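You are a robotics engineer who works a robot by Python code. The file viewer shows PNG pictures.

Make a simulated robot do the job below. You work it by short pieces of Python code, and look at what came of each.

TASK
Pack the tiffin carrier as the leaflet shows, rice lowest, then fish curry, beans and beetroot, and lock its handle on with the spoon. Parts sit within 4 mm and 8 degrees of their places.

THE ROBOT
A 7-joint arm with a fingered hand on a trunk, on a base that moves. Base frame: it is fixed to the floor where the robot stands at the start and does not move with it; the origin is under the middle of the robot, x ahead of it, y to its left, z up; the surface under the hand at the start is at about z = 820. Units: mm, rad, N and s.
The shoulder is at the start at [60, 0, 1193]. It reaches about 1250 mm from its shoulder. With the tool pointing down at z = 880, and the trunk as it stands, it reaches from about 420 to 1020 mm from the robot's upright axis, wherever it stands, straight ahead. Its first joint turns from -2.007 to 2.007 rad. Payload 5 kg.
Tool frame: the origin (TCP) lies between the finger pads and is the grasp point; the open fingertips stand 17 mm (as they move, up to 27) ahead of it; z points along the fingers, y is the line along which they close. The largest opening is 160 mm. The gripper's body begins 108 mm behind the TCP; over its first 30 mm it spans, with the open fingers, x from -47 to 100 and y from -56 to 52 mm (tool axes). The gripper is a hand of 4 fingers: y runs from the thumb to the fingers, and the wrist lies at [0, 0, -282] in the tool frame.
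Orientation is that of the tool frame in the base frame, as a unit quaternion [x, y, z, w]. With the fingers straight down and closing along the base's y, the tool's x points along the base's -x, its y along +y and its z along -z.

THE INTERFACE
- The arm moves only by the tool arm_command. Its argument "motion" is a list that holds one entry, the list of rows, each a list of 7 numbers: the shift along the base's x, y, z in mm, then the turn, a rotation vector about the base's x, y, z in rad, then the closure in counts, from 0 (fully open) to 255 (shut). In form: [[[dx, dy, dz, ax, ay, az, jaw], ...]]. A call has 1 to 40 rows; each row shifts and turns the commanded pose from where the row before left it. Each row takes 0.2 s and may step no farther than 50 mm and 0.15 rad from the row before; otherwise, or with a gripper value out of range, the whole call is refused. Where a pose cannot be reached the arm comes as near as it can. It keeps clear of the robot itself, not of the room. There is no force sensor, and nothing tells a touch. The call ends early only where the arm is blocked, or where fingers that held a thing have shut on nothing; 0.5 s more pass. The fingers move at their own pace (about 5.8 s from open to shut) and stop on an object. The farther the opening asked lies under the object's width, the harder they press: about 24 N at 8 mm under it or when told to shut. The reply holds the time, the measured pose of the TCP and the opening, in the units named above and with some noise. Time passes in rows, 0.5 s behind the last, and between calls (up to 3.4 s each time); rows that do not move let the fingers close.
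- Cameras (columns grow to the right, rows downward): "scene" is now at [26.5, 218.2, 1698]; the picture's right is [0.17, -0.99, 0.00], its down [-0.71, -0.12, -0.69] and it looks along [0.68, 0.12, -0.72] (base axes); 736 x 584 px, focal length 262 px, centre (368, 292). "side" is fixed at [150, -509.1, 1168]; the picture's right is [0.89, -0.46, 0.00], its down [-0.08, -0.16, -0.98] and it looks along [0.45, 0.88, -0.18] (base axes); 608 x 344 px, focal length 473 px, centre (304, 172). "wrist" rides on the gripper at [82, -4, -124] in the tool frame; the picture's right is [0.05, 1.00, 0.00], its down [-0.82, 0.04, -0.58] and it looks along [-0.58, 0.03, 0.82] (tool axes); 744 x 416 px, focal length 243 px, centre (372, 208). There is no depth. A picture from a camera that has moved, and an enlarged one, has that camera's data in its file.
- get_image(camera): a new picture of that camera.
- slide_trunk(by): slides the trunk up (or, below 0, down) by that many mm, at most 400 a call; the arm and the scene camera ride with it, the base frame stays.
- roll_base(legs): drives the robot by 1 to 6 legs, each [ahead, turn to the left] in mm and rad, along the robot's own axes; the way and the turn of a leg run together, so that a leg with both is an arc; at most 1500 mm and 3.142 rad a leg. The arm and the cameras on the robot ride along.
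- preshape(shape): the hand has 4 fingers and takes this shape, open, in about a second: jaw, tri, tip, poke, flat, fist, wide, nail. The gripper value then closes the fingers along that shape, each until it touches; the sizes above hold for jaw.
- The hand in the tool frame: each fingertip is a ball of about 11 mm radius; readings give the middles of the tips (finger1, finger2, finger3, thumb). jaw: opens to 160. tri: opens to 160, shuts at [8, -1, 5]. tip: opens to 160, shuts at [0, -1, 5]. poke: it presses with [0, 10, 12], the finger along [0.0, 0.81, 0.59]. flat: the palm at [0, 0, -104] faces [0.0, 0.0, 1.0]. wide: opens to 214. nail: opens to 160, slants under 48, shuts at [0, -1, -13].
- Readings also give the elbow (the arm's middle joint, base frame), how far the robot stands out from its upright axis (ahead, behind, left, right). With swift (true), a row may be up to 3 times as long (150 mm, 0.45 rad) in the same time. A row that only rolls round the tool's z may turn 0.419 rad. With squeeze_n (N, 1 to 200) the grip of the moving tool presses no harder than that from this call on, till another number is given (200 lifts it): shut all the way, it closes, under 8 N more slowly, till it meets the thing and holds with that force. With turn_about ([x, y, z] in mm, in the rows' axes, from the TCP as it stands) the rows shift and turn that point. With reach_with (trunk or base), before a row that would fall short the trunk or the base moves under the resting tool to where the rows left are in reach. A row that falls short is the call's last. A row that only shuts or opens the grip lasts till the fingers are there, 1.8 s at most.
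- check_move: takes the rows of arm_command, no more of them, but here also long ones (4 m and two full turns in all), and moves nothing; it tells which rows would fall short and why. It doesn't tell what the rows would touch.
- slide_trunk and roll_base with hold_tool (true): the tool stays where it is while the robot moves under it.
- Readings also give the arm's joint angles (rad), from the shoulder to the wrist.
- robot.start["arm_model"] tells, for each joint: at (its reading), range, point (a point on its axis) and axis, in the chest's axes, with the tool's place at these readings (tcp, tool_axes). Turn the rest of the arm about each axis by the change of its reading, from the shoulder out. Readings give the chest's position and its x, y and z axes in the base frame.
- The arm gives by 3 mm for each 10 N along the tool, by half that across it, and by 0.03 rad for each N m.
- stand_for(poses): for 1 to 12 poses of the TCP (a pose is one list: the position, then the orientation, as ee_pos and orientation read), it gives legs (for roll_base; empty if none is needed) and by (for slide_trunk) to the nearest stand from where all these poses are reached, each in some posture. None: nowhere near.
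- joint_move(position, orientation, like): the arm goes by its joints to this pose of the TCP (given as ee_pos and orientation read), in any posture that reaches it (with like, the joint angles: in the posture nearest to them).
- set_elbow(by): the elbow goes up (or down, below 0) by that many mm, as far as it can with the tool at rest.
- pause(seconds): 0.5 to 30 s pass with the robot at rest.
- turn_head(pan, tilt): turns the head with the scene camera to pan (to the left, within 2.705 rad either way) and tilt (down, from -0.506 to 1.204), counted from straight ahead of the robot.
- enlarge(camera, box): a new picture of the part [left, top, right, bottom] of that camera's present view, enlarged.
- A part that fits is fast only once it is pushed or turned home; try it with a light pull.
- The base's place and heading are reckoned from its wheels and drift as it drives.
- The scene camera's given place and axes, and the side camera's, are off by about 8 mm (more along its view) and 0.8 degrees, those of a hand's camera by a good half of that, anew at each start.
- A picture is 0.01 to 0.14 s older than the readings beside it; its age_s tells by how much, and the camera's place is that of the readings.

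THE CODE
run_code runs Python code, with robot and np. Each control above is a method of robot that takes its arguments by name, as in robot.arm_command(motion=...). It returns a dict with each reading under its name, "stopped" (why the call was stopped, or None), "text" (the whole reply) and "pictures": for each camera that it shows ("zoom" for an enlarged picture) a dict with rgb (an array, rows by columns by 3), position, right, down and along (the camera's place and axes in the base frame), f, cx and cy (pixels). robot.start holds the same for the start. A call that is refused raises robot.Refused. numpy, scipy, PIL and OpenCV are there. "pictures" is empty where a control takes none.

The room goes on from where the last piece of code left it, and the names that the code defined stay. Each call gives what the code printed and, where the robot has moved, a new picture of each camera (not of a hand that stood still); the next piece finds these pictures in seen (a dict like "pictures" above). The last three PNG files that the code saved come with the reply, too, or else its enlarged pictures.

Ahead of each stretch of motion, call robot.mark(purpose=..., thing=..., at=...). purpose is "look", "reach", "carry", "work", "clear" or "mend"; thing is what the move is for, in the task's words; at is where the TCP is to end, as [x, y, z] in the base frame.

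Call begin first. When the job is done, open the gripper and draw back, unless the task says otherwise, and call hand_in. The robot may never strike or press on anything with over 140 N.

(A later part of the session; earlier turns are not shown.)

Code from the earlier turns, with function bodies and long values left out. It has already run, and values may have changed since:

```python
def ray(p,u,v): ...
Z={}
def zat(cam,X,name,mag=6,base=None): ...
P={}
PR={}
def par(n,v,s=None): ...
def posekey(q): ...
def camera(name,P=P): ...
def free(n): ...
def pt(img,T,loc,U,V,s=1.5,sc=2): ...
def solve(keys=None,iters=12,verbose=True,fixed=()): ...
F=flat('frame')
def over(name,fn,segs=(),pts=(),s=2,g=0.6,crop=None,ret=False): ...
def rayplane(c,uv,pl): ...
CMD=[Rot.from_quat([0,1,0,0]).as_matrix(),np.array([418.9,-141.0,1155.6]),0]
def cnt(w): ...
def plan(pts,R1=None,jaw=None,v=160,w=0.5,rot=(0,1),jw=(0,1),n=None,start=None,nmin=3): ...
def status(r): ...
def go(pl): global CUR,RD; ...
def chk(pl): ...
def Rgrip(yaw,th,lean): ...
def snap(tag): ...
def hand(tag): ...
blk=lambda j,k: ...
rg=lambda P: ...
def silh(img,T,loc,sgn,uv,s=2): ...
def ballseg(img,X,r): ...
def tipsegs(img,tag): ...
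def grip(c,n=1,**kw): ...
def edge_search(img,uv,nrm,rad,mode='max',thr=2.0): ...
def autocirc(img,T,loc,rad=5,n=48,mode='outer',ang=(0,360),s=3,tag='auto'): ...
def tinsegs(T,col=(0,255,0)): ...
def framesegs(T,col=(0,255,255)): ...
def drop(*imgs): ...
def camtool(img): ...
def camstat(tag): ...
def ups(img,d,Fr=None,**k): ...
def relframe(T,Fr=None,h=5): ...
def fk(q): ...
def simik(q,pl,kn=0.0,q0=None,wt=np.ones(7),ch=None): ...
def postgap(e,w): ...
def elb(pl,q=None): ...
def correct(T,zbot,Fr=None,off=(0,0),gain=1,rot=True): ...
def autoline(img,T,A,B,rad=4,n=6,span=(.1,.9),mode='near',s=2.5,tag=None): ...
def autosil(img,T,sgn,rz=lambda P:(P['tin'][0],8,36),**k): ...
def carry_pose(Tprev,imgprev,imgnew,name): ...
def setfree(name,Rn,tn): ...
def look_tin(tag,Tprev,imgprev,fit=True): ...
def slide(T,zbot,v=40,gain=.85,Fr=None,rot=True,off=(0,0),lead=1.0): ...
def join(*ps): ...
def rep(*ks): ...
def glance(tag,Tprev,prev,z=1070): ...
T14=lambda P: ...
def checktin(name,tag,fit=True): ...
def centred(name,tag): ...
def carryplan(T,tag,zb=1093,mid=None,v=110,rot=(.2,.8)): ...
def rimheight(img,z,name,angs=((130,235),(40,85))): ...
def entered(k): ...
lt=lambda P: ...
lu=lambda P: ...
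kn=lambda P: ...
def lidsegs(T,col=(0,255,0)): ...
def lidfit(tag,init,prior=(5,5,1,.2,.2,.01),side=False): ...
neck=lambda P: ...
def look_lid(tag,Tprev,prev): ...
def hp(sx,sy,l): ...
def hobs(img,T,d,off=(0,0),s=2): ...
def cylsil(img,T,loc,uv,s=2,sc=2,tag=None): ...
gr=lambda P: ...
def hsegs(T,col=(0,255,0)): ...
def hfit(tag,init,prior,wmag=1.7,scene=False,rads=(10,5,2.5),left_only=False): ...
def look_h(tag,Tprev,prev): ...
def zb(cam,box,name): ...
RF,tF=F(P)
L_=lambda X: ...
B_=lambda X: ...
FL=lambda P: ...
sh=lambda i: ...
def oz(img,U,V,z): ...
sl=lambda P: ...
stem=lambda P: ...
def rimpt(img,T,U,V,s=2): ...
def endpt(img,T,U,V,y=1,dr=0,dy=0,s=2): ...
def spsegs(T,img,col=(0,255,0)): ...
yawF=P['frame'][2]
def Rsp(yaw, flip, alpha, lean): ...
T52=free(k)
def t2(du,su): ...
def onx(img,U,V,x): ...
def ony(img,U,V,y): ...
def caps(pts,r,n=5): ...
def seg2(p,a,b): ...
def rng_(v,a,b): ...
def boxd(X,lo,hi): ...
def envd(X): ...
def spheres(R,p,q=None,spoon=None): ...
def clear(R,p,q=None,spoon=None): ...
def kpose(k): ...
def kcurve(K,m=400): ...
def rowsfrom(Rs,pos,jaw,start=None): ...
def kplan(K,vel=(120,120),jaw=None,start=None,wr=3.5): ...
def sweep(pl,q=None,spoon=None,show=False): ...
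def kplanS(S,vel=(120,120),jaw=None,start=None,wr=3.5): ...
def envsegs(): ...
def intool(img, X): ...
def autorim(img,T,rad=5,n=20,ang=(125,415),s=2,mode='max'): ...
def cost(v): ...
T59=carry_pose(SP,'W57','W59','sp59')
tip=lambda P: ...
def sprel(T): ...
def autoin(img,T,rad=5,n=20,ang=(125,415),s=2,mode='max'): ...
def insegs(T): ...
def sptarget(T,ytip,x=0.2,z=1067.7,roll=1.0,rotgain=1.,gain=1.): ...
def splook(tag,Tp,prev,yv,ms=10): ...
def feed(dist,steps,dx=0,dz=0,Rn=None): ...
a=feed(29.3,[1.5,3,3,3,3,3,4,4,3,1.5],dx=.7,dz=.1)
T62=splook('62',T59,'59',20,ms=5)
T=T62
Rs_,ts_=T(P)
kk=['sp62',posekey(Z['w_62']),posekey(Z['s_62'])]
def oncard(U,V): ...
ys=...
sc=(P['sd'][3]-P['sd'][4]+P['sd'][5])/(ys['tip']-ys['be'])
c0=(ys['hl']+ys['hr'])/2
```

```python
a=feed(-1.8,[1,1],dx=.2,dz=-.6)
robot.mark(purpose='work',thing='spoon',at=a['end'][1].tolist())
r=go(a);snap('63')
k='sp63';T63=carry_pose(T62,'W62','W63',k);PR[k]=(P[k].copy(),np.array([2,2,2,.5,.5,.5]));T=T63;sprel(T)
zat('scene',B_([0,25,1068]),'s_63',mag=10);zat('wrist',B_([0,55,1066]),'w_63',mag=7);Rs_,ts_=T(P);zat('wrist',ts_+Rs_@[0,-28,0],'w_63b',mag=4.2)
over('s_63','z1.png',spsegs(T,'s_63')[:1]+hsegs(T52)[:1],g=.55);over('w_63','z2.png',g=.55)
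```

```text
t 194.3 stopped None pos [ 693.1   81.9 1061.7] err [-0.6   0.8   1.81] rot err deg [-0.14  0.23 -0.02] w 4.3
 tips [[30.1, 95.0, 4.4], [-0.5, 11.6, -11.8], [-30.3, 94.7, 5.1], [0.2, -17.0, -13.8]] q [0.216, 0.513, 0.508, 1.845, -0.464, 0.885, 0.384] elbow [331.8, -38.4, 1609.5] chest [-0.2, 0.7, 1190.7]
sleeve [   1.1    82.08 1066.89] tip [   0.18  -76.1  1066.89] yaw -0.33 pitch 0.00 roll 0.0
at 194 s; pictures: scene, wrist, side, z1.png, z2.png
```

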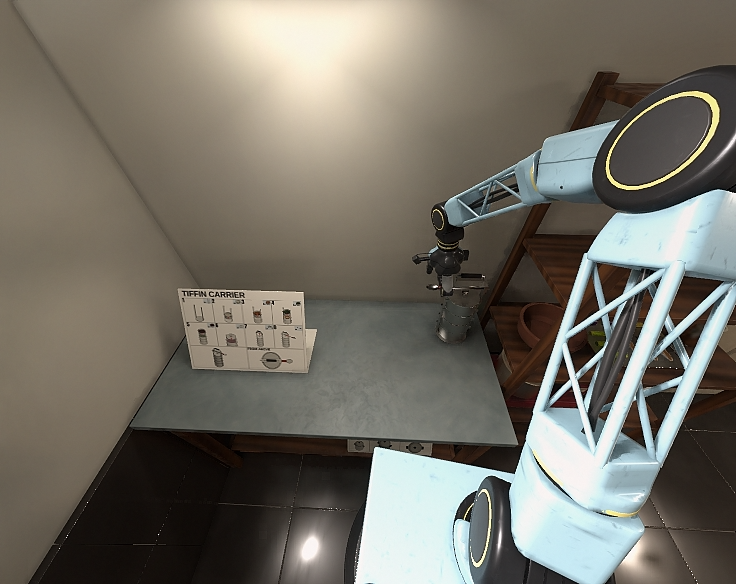

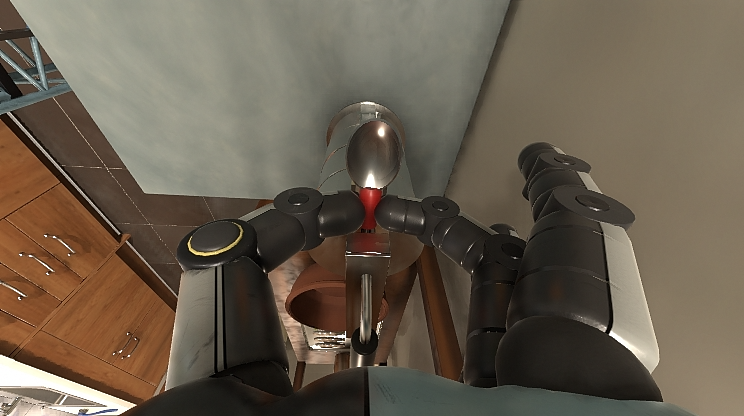

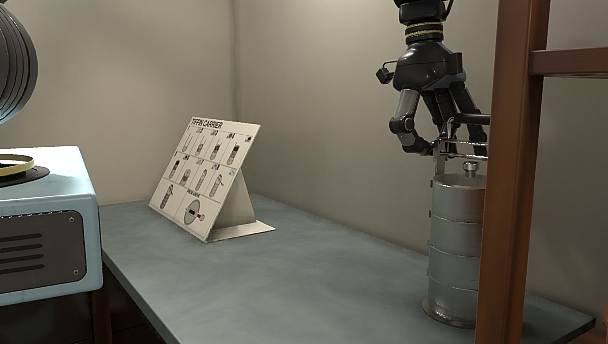

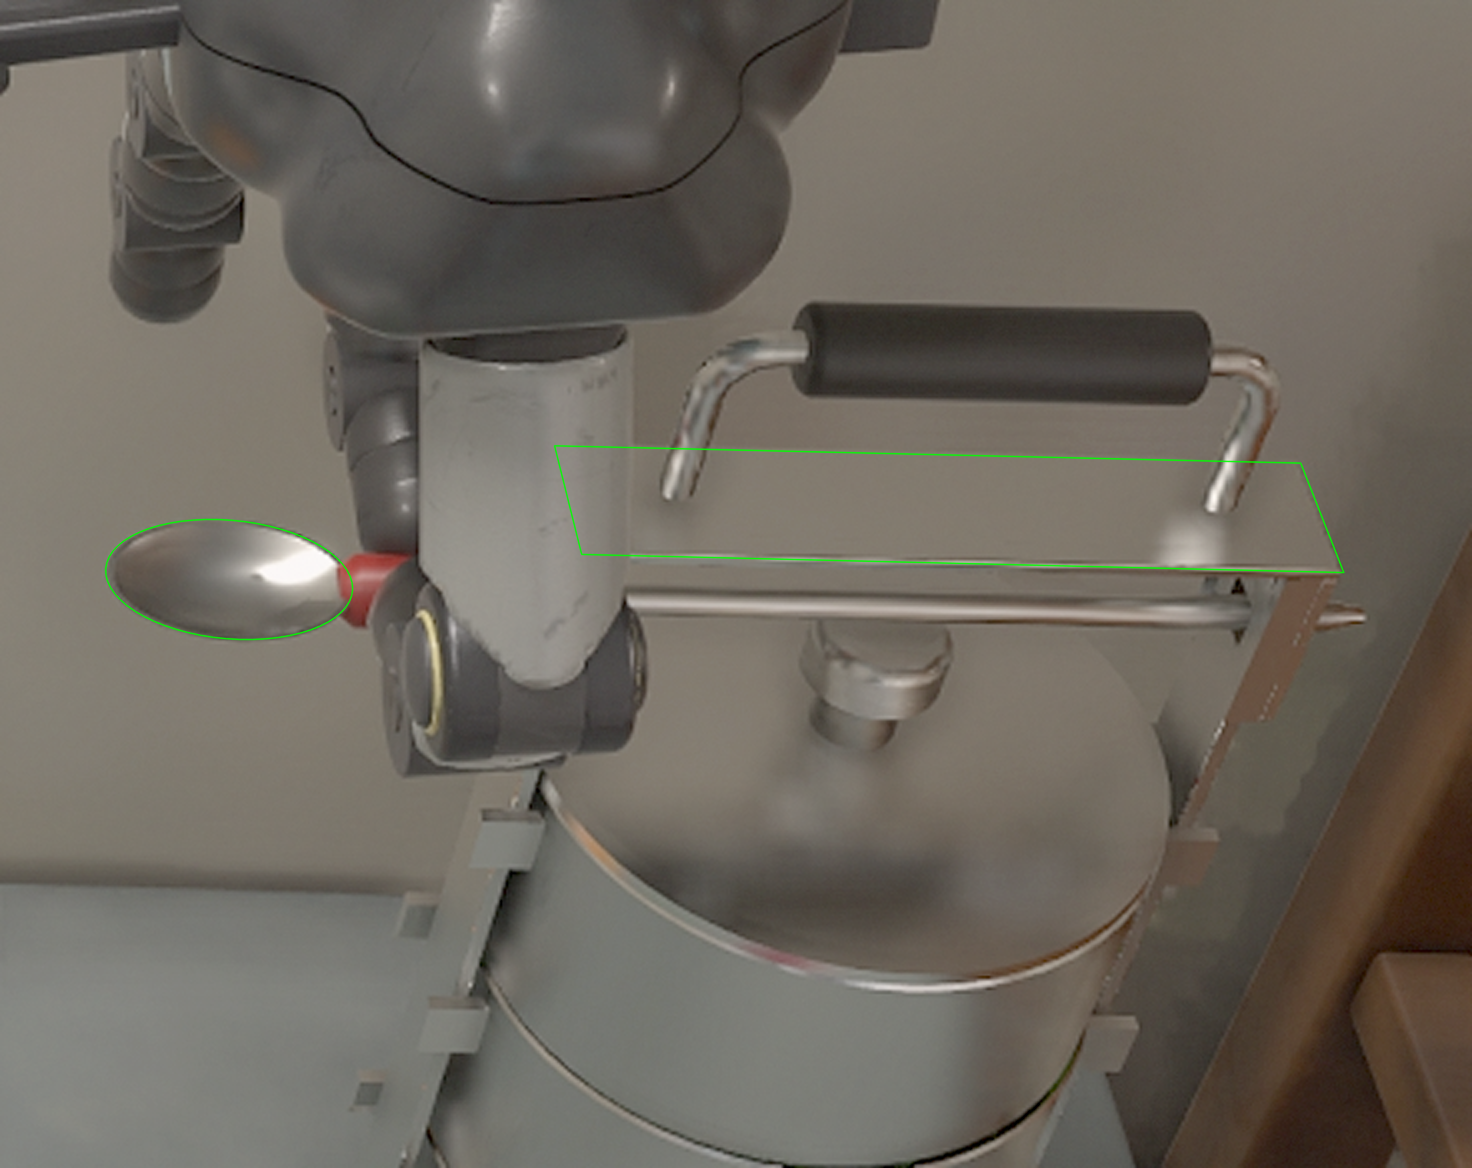

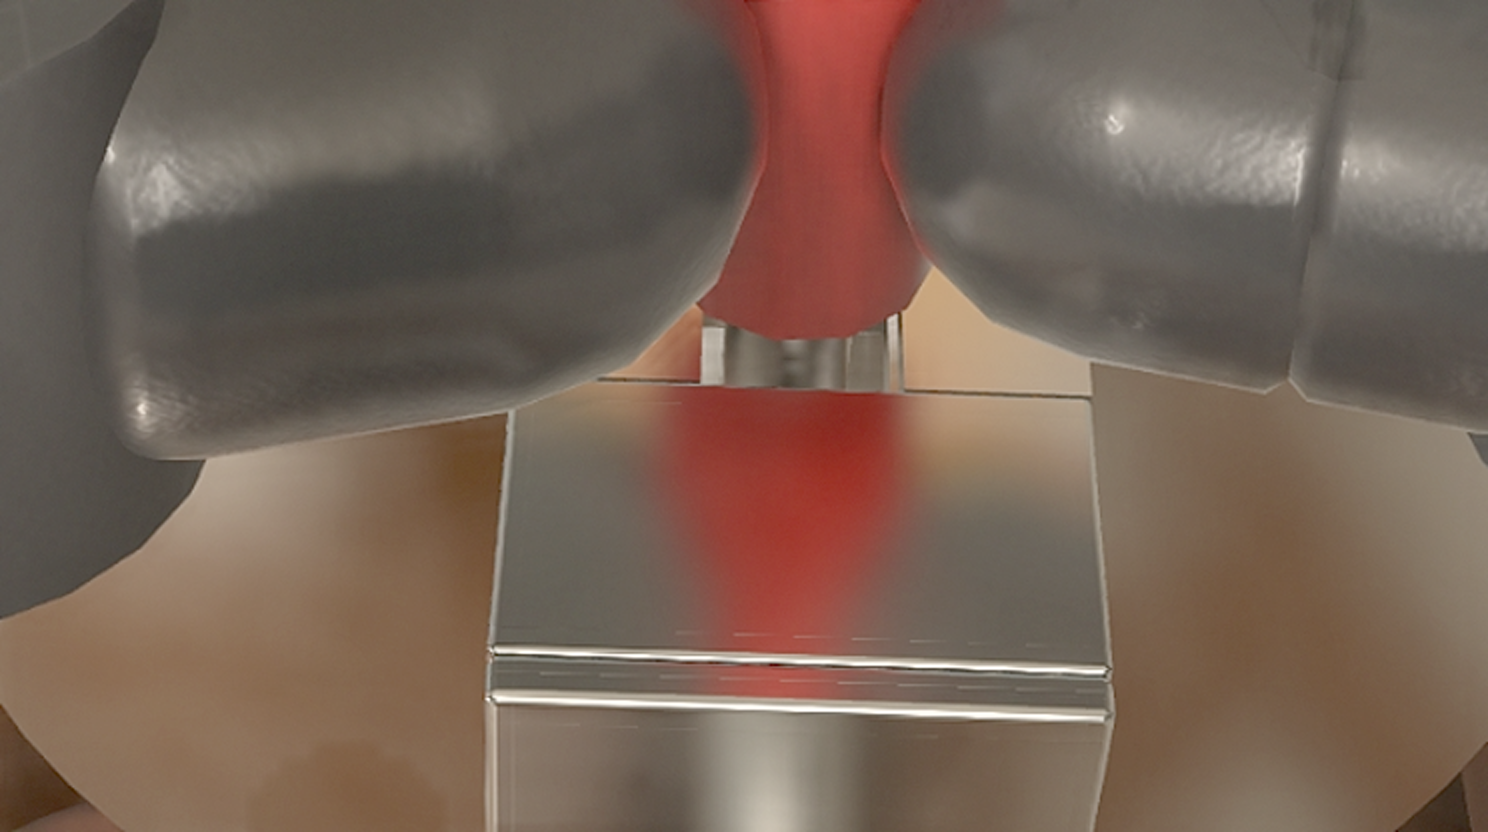

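```python
robot.mark(purpose='clear',thing='spoon',at=B_([-150,200,1200]).tolist())
r=grip(cnt(30));snap('64')
zat('scene',B_([0,25,1068]),'s_64',mag=10);zat('wrist',B_([0,55,1066]),'w_64',mag=6);zat('wrist',ts_+Rs_@[0,-28,0],'w_64b',mag=4.2);zat('side',B_([0,60,1068]),'d_64',mag=6)
k='sp64';par(k,P['sp63'],[2,2,2,1,15,1]);T64=free(k);T=T64
over('s_64','z1.png',spsegs(T,'s_64')[:1],g=.55);over('w_64','z2.png',g=.55);over('d_64','z3.png',g=.55)
```

```text
t 196.2 stopped None pos [ 693.1   81.7 1061.9] err [-0.6   0.6   2.01] rot err deg [-0.14  0.23 -0.02] w 30.3
 tips [[29.6, 116.1, -7.1], [0.0, 26.3, -11.9], [-29.7, 124.1, -15.0], [-0.7, -28.2, -13.9]] q [0.216, 0.513, 0.508, 1.845, -0.464, 0.885, 0.384] elbow [331.8, -38.4, 1609.5] chest [-0.2, 0.6, 1190.7]
at 196 s; pictures: scene, wrist, side, z1.png, z2.png, z3.png
```

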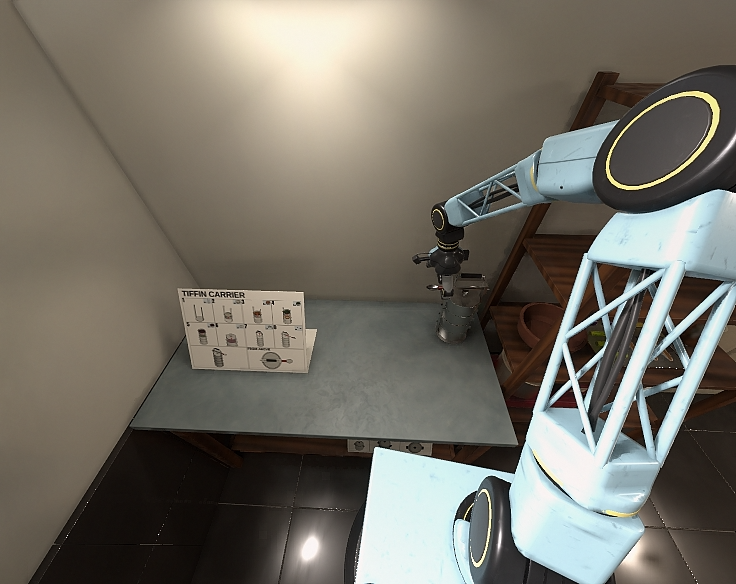

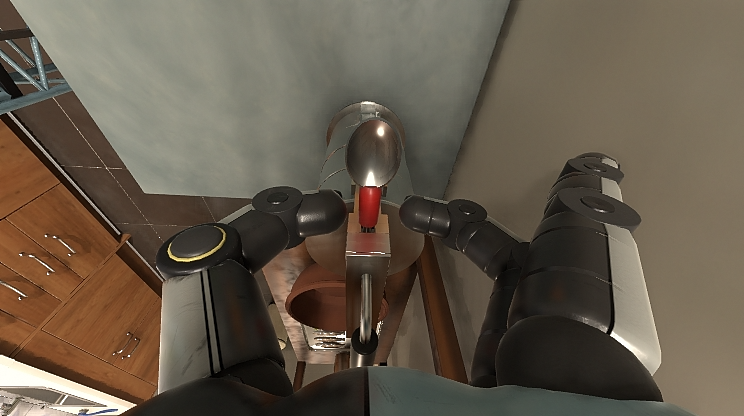

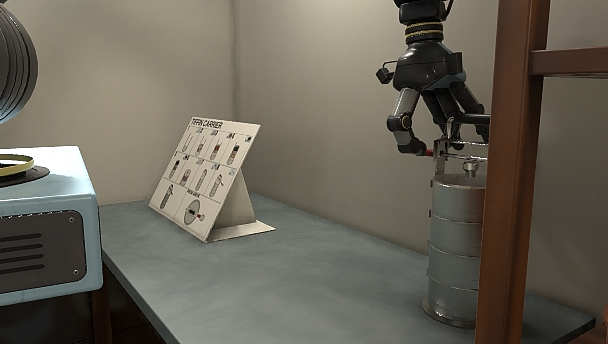

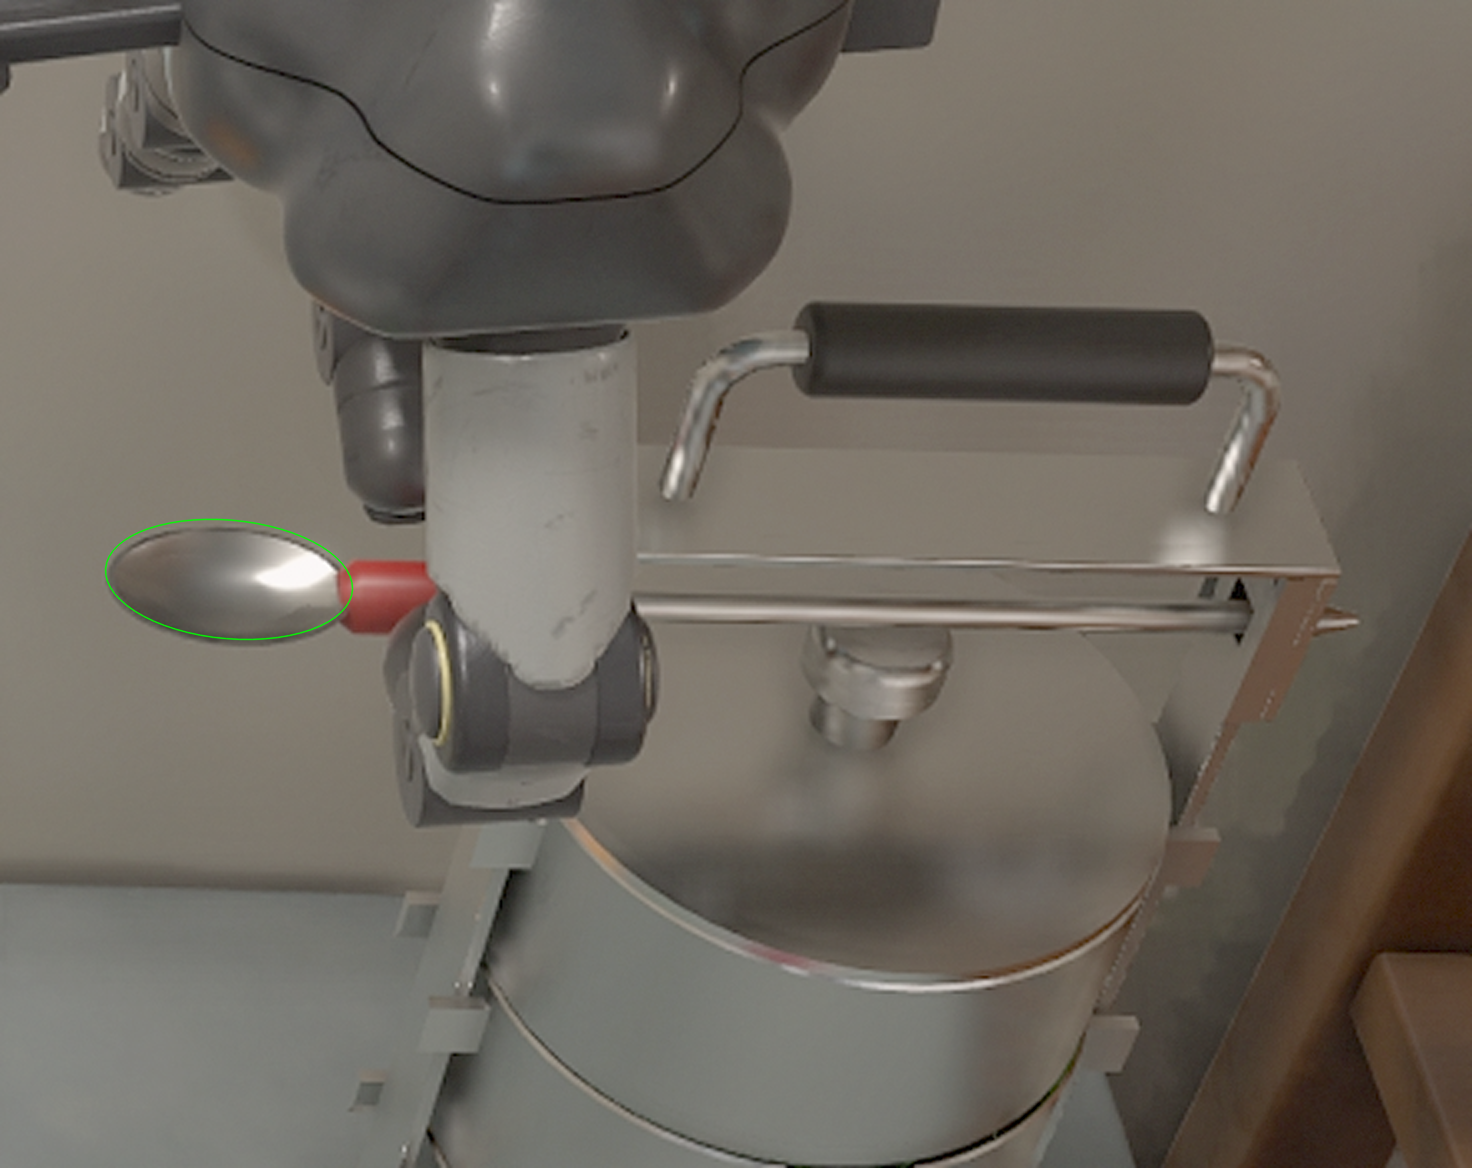

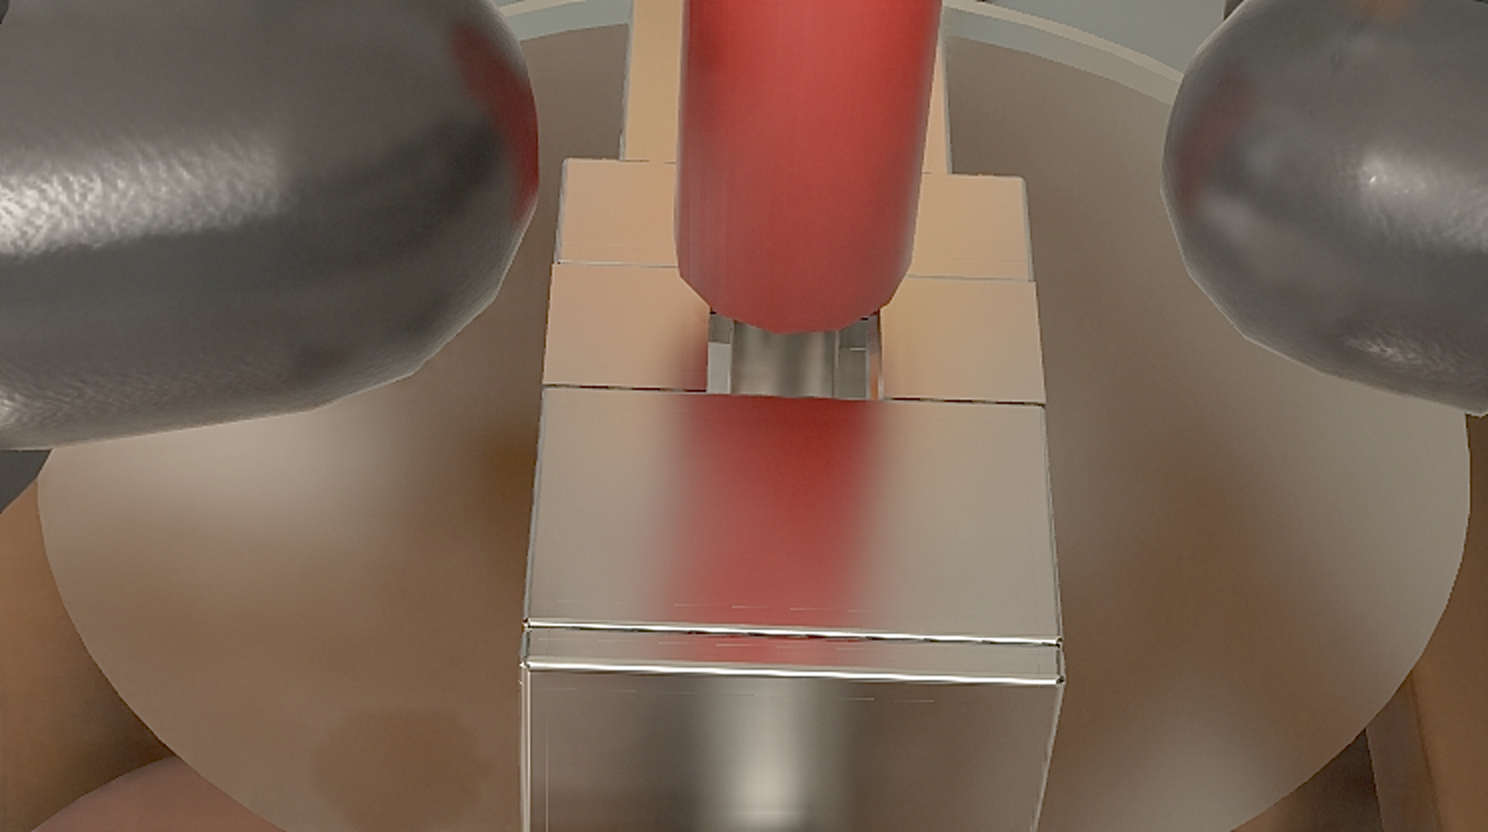

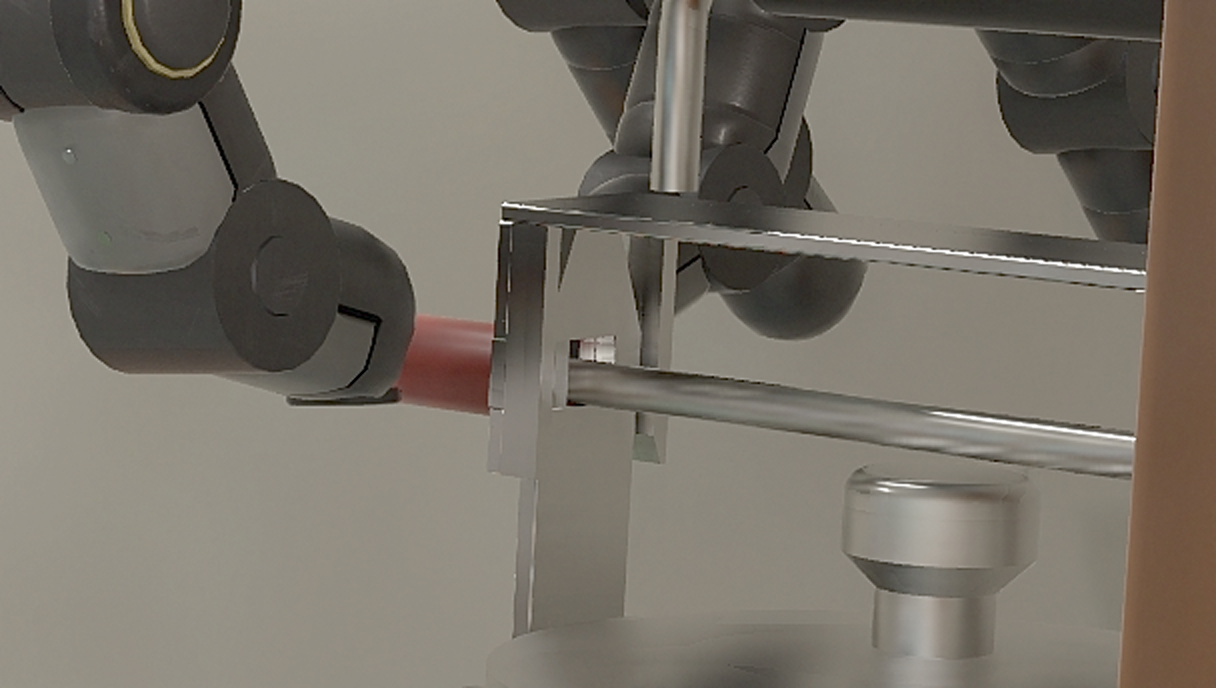

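```python
T=T64
pt('s_64',T,tip,1359,622);pt('s_64',T52,hp(-1,-1,'top'),1339,567);pt('s_64',T52,hp(1,-1,'top'),1294,458,s=3)
for loc,uv in ((hp(-1,1,'top'),(522,665)),(hp(1,1,'top'),(1065,681)),(hp(-1,1,'ht'),(707,392)),(hp(1,1,'ht'),(883,399)),(hp(-1,1,'bot'),(562,159)),(hp(1,1,'bot'),(1026,177))): pt('w_64',T52,loc,*uv,s=4)
cylsil('w_64',T,sl,[(683,20),(939,20)]);cylsil('w_64',T,stem,[(731,370),(838,370)])
cylsil('d_64',T,stem,[(700,375),(695,421)]);cylsil('d_64',T,stem,[(1110,428),(1104,477)]);cylsil('d_64',T,sl,[(460,319),(450,409)])
kk=['sp64',posekey(Z['w_64']),posekey(Z['s_64'])];solve(kk,verbose=False)
for rad in (6,3): autoin('w_64b',T,rad);autoin('s_64',T,2.5,ang=(120,420),s=3,mode='near');solve(kk)
sprel(T);print('gap',L_(T(P)[1])[1]-P['sd'][1]-62.5)
over('s_64','z1.png',spsegs(T,'s_64')+insegs(T),g=.55,crop=(0,450,1472,750));over('w_64b','z2.png',insegs(T),g=.55)
```

```text
{'s_64': (0.78, 1.8), 'w_64': (1.48, 3.7), 'd_64': (0.55, 0.8), 'w_64b': (2.71, 5.5)}
{'s_64': (0.7, 1.3), 'w_64': (1.74, 4.1), 'd_64': (0.53, 1.1), 'w_64b': (0.78, 2.5)}
sleeve [  -0.1    81.24 1065.86] tip [   0.14  -76.95 1066.36] yaw 0.09 pitch 0.18 roll -0.5
gap 2.99126203415787
at 196 s; pictures: z1.png, z2.png
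```

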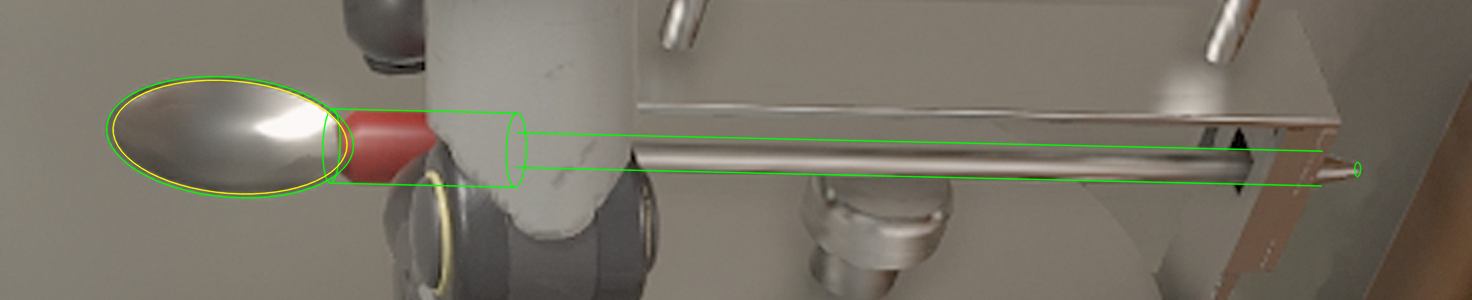

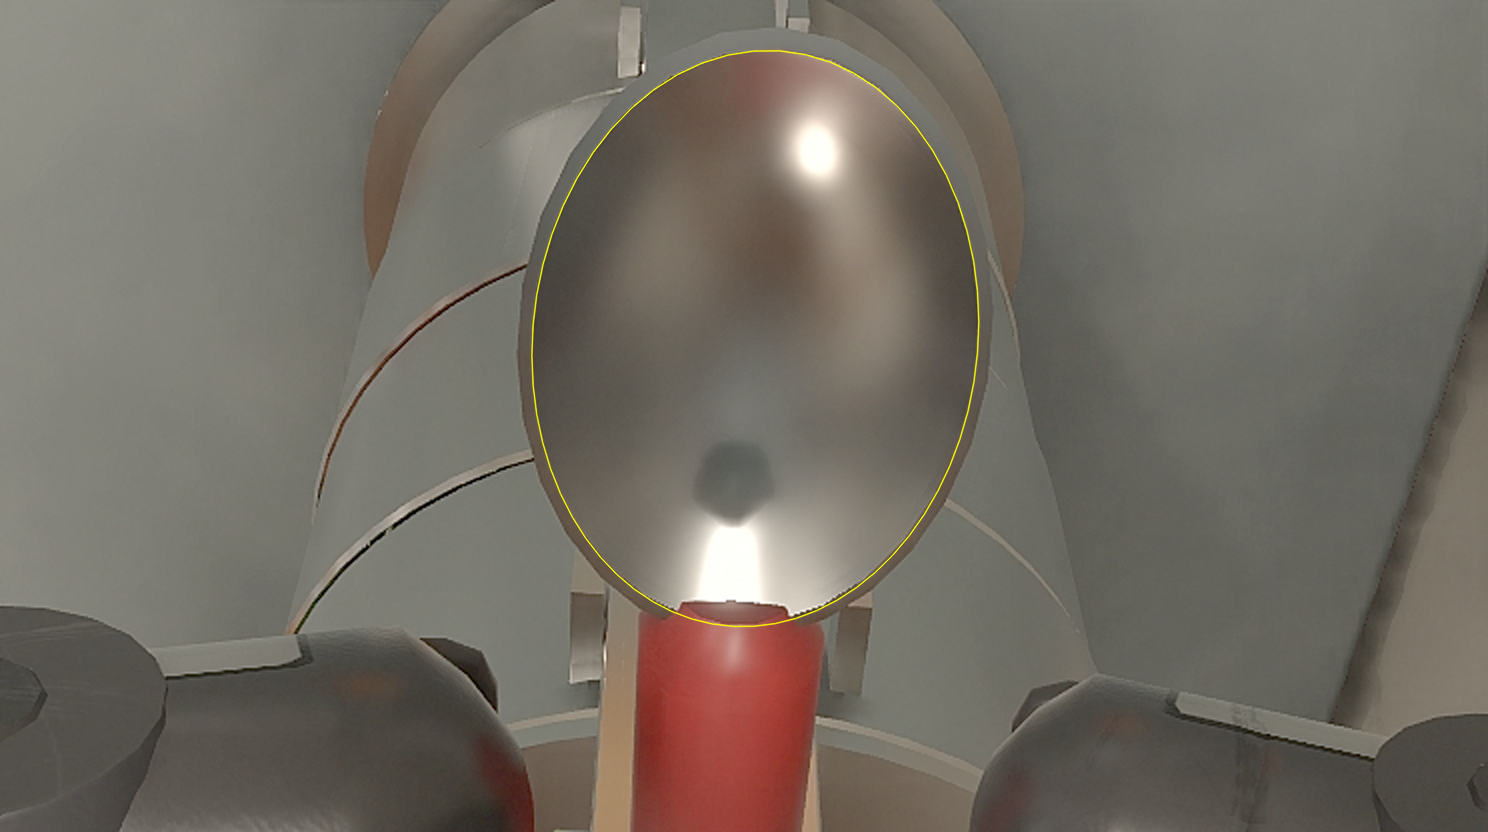

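```python
l=L_(CMD[1])
a=plan([B_(l+[0,5,45]),B_(l+[-8,30,100]),B_([-90,250,1190])],Rsp(yawF,0,0,0),jaw=0,rot=(.3,1),jw=(.1,.9),n=20)
sweep(a);print(L_(a['pos']).round(0)[:9]);chk(a)
robot.mark(purpose='clear',thing='spoon',at=a['end'][1].tolist())
r=go(a);snap('65')
zat('scene',B_([0,25,985]),'s_65',mag=6.5);zat('side',B_([0,20,975]),'d_65',mag=1.5);zat('wrist',B_([0,30,1000]),'w_65',mag=2)
over('s_65','z1.png',spsegs(T64,'s_65')[:1],g=.55);over('d_65','z2.png',envsegs()[2:4],g=.55);over('w_65','z3.png',g=.55)
```

```text
n 20 {'wall': (14.4, 'f1', 0), 'leaf': (274.5, 'g1', 20), 'fin': (376.5, 'g1', 20), 'shelf': (153.2, 'fore', 0), 'tiffin': (5.0, 'th', 0)} q [ 0.15  0.27  0.68  1.88 -0.19  1.05  0.48]
[[   4.   81. 1060.]
 [   4.   81. 1062.]
 [   4.   82. 1070.]
 [   4.   84. 1081.]
 [   3.   87. 1095.]
 [   3.   90. 1110.]
 [   1.   95. 1125.]
 [  -2.  103. 1139.]
 [  -8.  115. 1148.]]
20 every row is in reach
fingertips at the last pose, as now bent (base frame): [[688.0, 280.0, 1198.0], [603.0, 239.0, 1203.0], [704.0, 222.0, 1206.0], [549.0, 232.0, 1205.0]]
t 200.7 stopped None pos [ 576.5  234.5 1191.3] err [-1.63 -1.81  1.3 ] rot err deg [-0.16 -0.01 -0.02] w 134.9
 tips [[30.4, 123.5, -15.3], [-0.2, 82.7, 6.9], [-29.7, 124.1, -15.0], [0.7, -81.7, 4.5]] q [0.141, 0.265, 0.667, 1.888, -0.19, 1.051, 0.475] elbow [229.0, 5.3, 1666.8] chest [-0.3, 0.5, 1190.9]
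at 201 s; pictures: scene, wrist, side, z1.png, z2.png, z3.png
```

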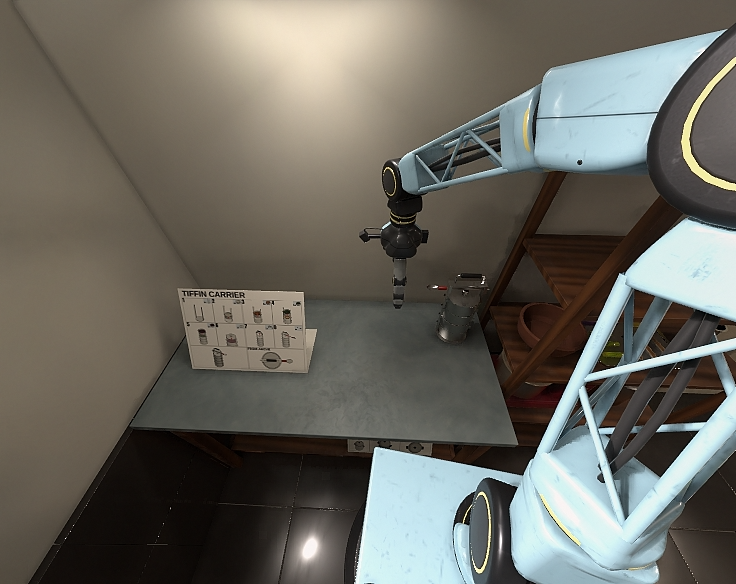

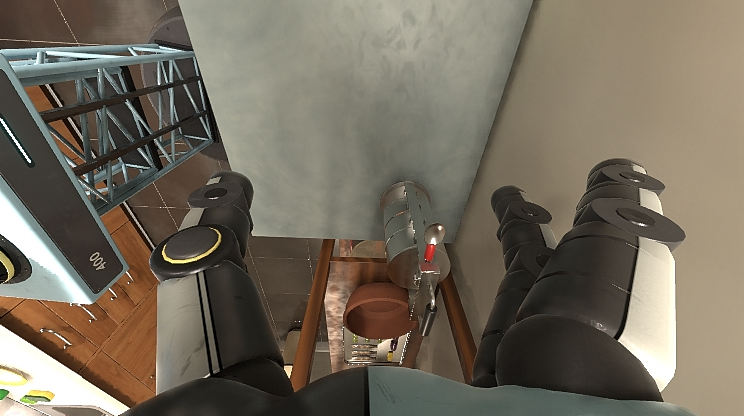

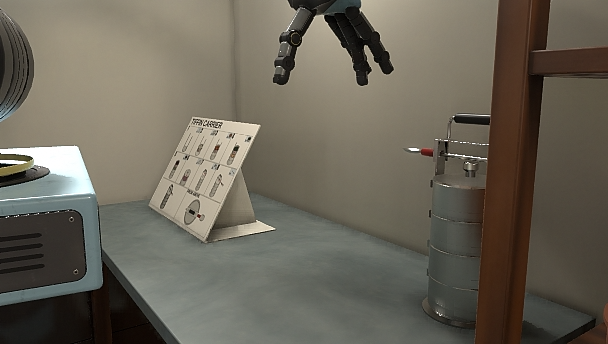

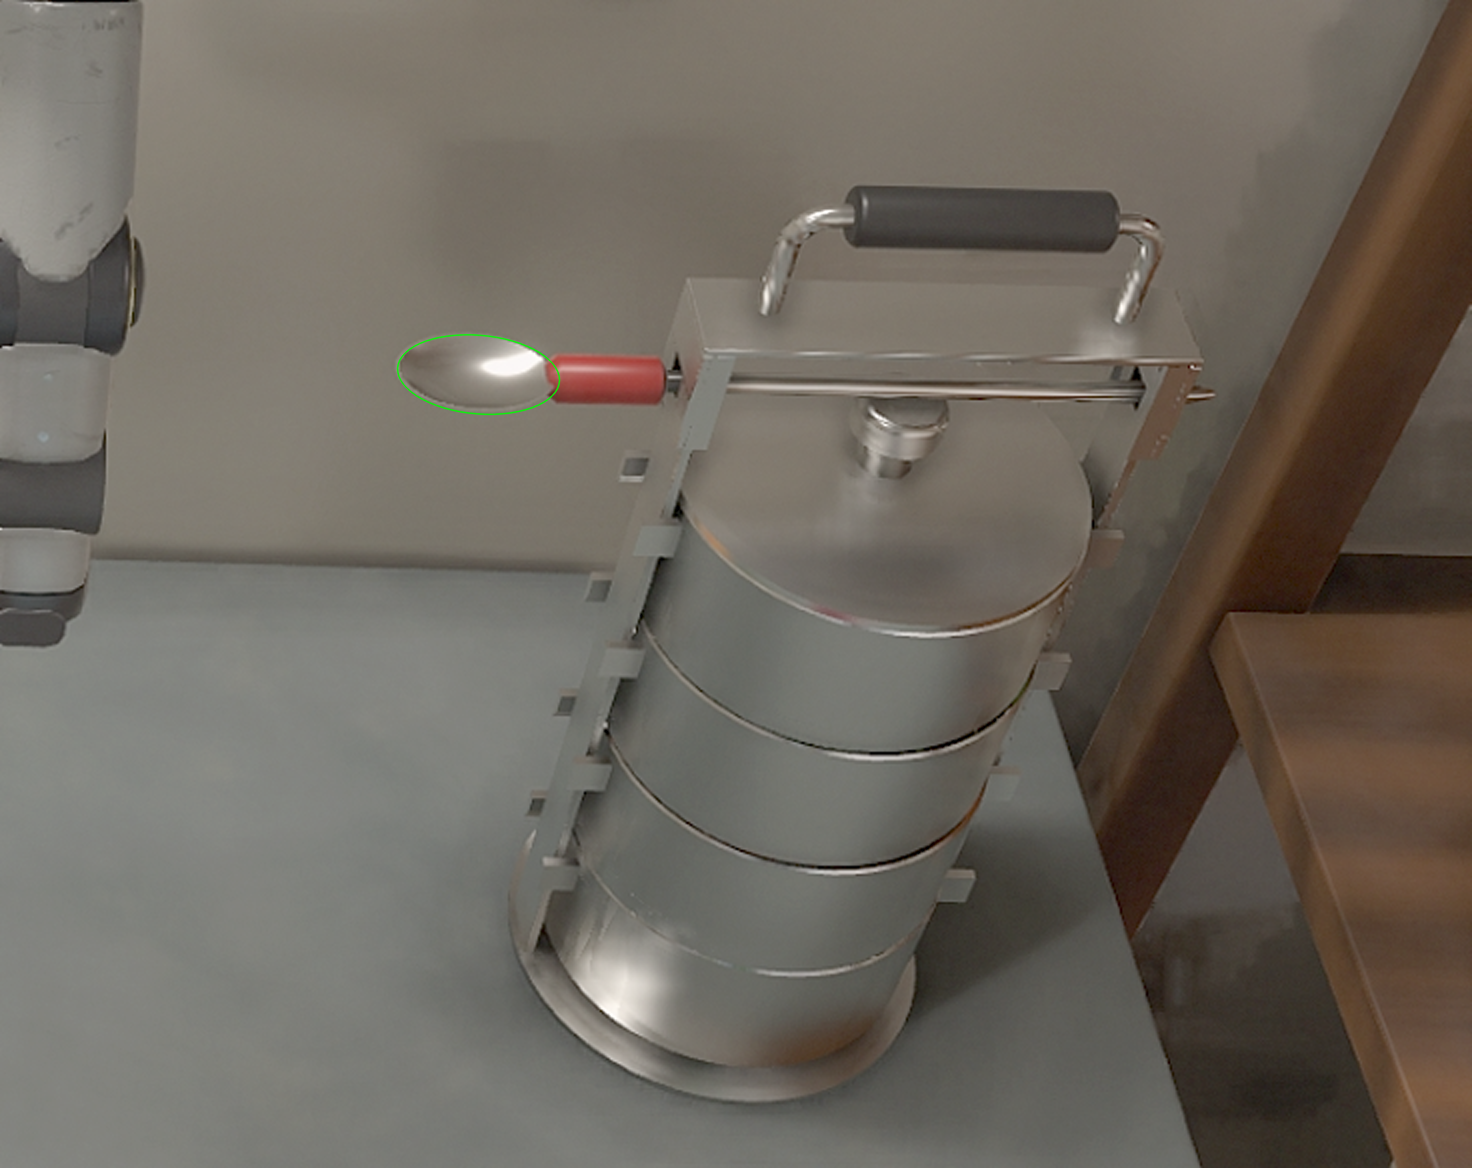

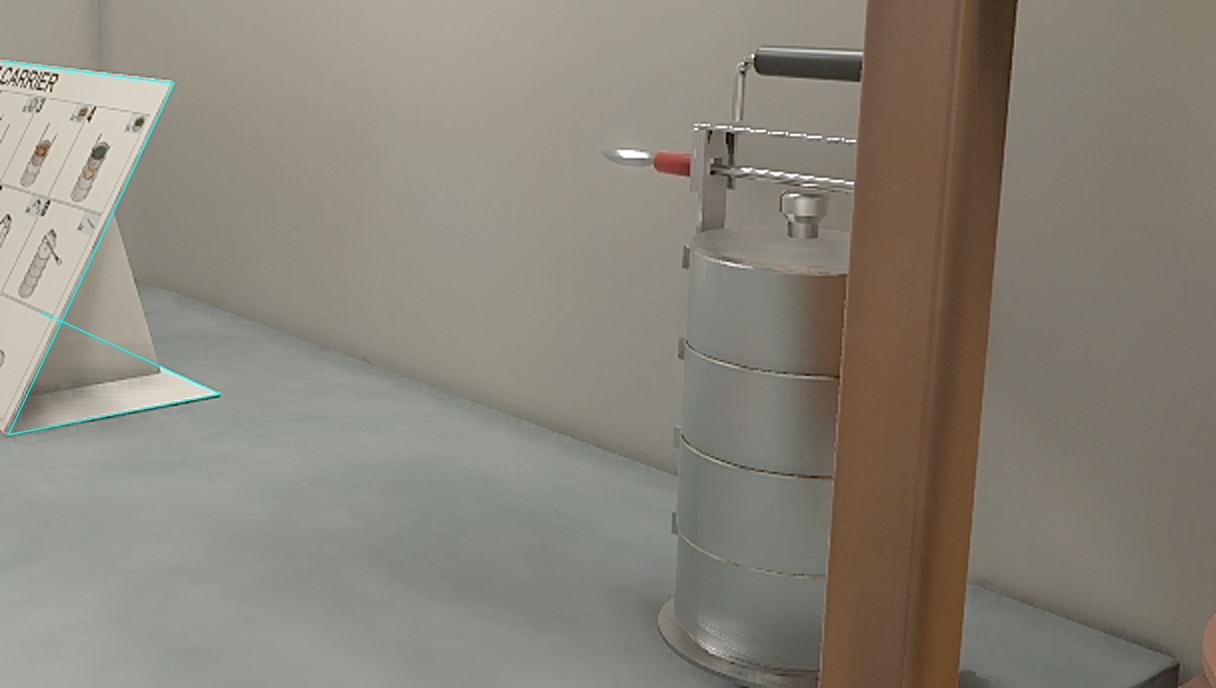

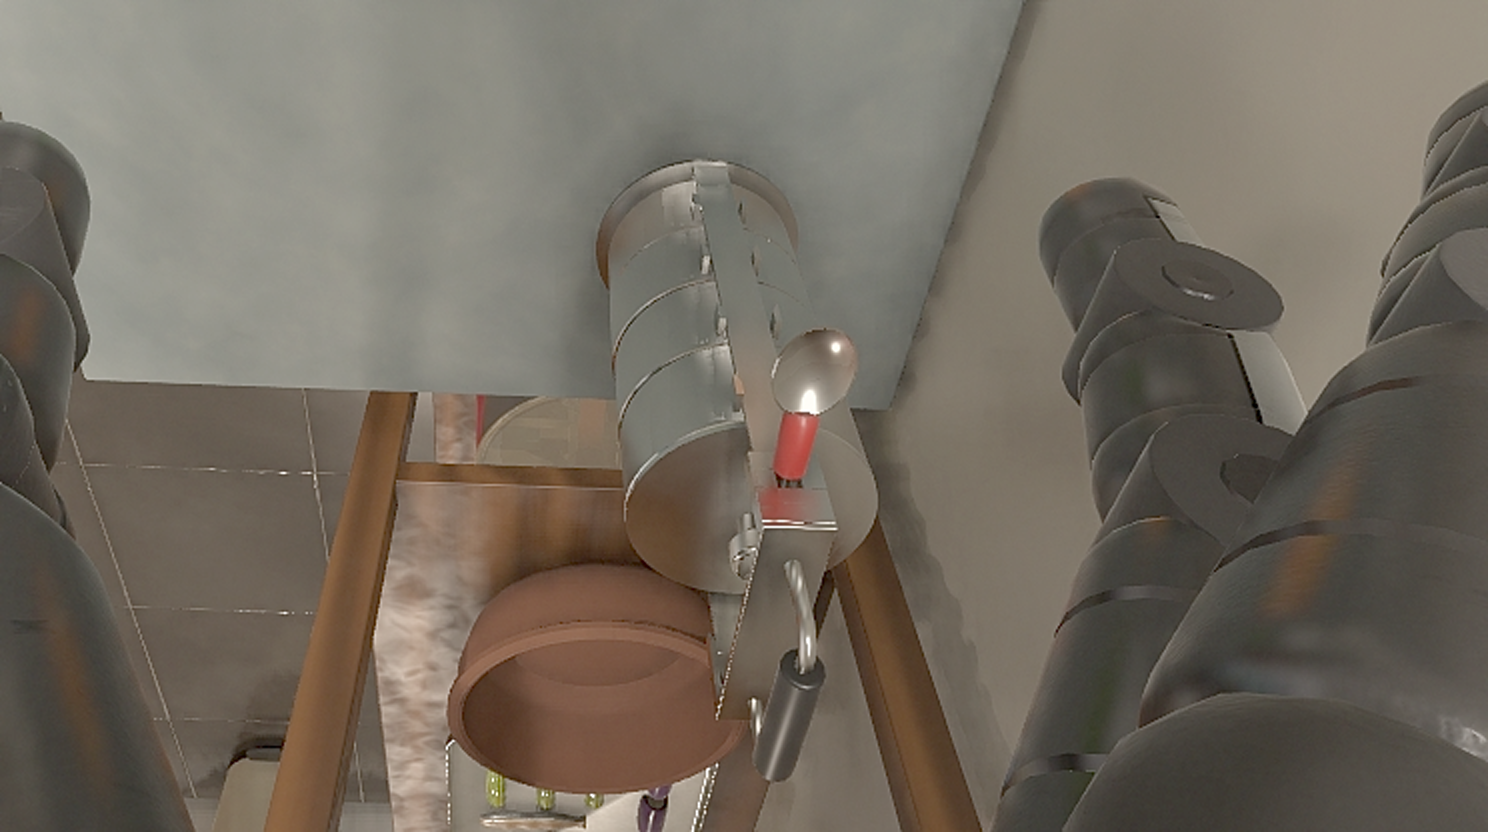

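```python
print({k:np.round(v,1) for k,v in P.items() if k in('tin','td','ld','fd','fr','tind','lidd')})
zat('wrist',B_([0,20,950]),'w_65b',mag=3);zat('side',B_([0,20,935]),'d_65b',mag=2)
def ringsegs(r=54.0):
    a=np.linspace(0,2*np.pi,121);return [(B_(np.column_stack([r*np.cos(a),r*np.sin(a),a*0+z])),(0,255,0)) for z in zs]
print([(k,np.round(np.r_[L_(v[:3]),v[3:]],1).tolist()) for k,v in P.items() if len(v)==6 and not k.startswith(('n_','c_','h_','sp','hh')) and np.hypot(*L_(v[:3])[:2])<8])
over('w_65b','z1.png',framesegs(F),g=.55);over('s_65','z2.png',framesegs(F),g=.55)
```

```text
{'tin': array([55.1, 55.1, 64.2, 12.7,  5.3, 49.6,  6.2]), 'fr': array([ 56.4,  59.4,  10. ,   4.1,   4.7,   3.8, 251.7, 267.7, 242.7,  62.1]), 'ld': array([55.1,  8.7,  5.7, 49.2, 11.8, 36.1, 25.8, 13.5,  7.7])}
[('r7', [-1.2, 0.2, 1103.8, -0.2, -0.3, 7.8]), ('t8', [0.0, -0.8, 1084.1, 0.3, 0.0, 7.3]), ('t9', [-1.3, 0.9, 1076.1, 0.3, -0.3, 7.3]), ('t10', [-0.7, -0.3, 947.5, 0.1, 0.5, 7.7]), ('t11', [-0.4, 2.5, 895.8, 0.3, 0.4, 7.8]), ('t12', [-0.5, -2.6, 823.8, 0.0, 0.0, 7.7]), ('t18', [1.0, -0.9, 1091.7, 0.3, -0.8, 7.3]), ('t19', [-0.5, -0.6, 1078.1, -0.1, 0.2, 7.5]), ('t20', [-1.0, -0.3, 880.3, -0.5, 0.5, 7.9]), ('st2', [-0.1, -0.3, 874.6, 0.2, -0.0, 7.5]), ('st1', [0.1, -0.5, 824.3, 0.0, -0.2, 7.5]), ('t25', [0.5, -1.4, 1093.4, -0.0, -0.3, 7.3]), ('t26', [0.0, -0.2, 1076.7, 0.2, -0.3, 7.3]), ('t27', [-0.2, -0.7, 922.7, 0.2, -0.5, 7.3]), ('st3', [-0.5, 0.1, 924.8, 0.2, -0.2, 7.5]), ('t32', [-0.2, -0.2, 1092.9, 0.4, -0.7, 7.2]), ('t33', [-1.3, -0.1, 1077.3, 0.1, 0.3, 7.2]), ('t34', [0.6, -0.2, 973.2, 0.0, -0.0, 7.2]), ('st4', [-0.1, 0.1, 975.0, 0.3, -0.0, 7.5]), ('l39', [-2.6, -0.8, 1094.4, -1.4, 1.2, 7.5]), ('l40', [-0.8, 0.9, 1074.0, 0.4, -0.5, 7.6]), ('l41', [-1.5, 0.2, 1026.1, -1.1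, 2.1, 7.5]), ('l43', [0.2, -0.9, 1027.8, -1.5, 0.6, 7.5]), ('st4b', [1.0, 0.8, 974.3, 0.2, -0.1, 7.4]), ('tmp', [-1.2, -0.9, 1095.8, -0.0, 0.0, 7.6])]
at 201 s; pictures: z1.png, z2.png
```

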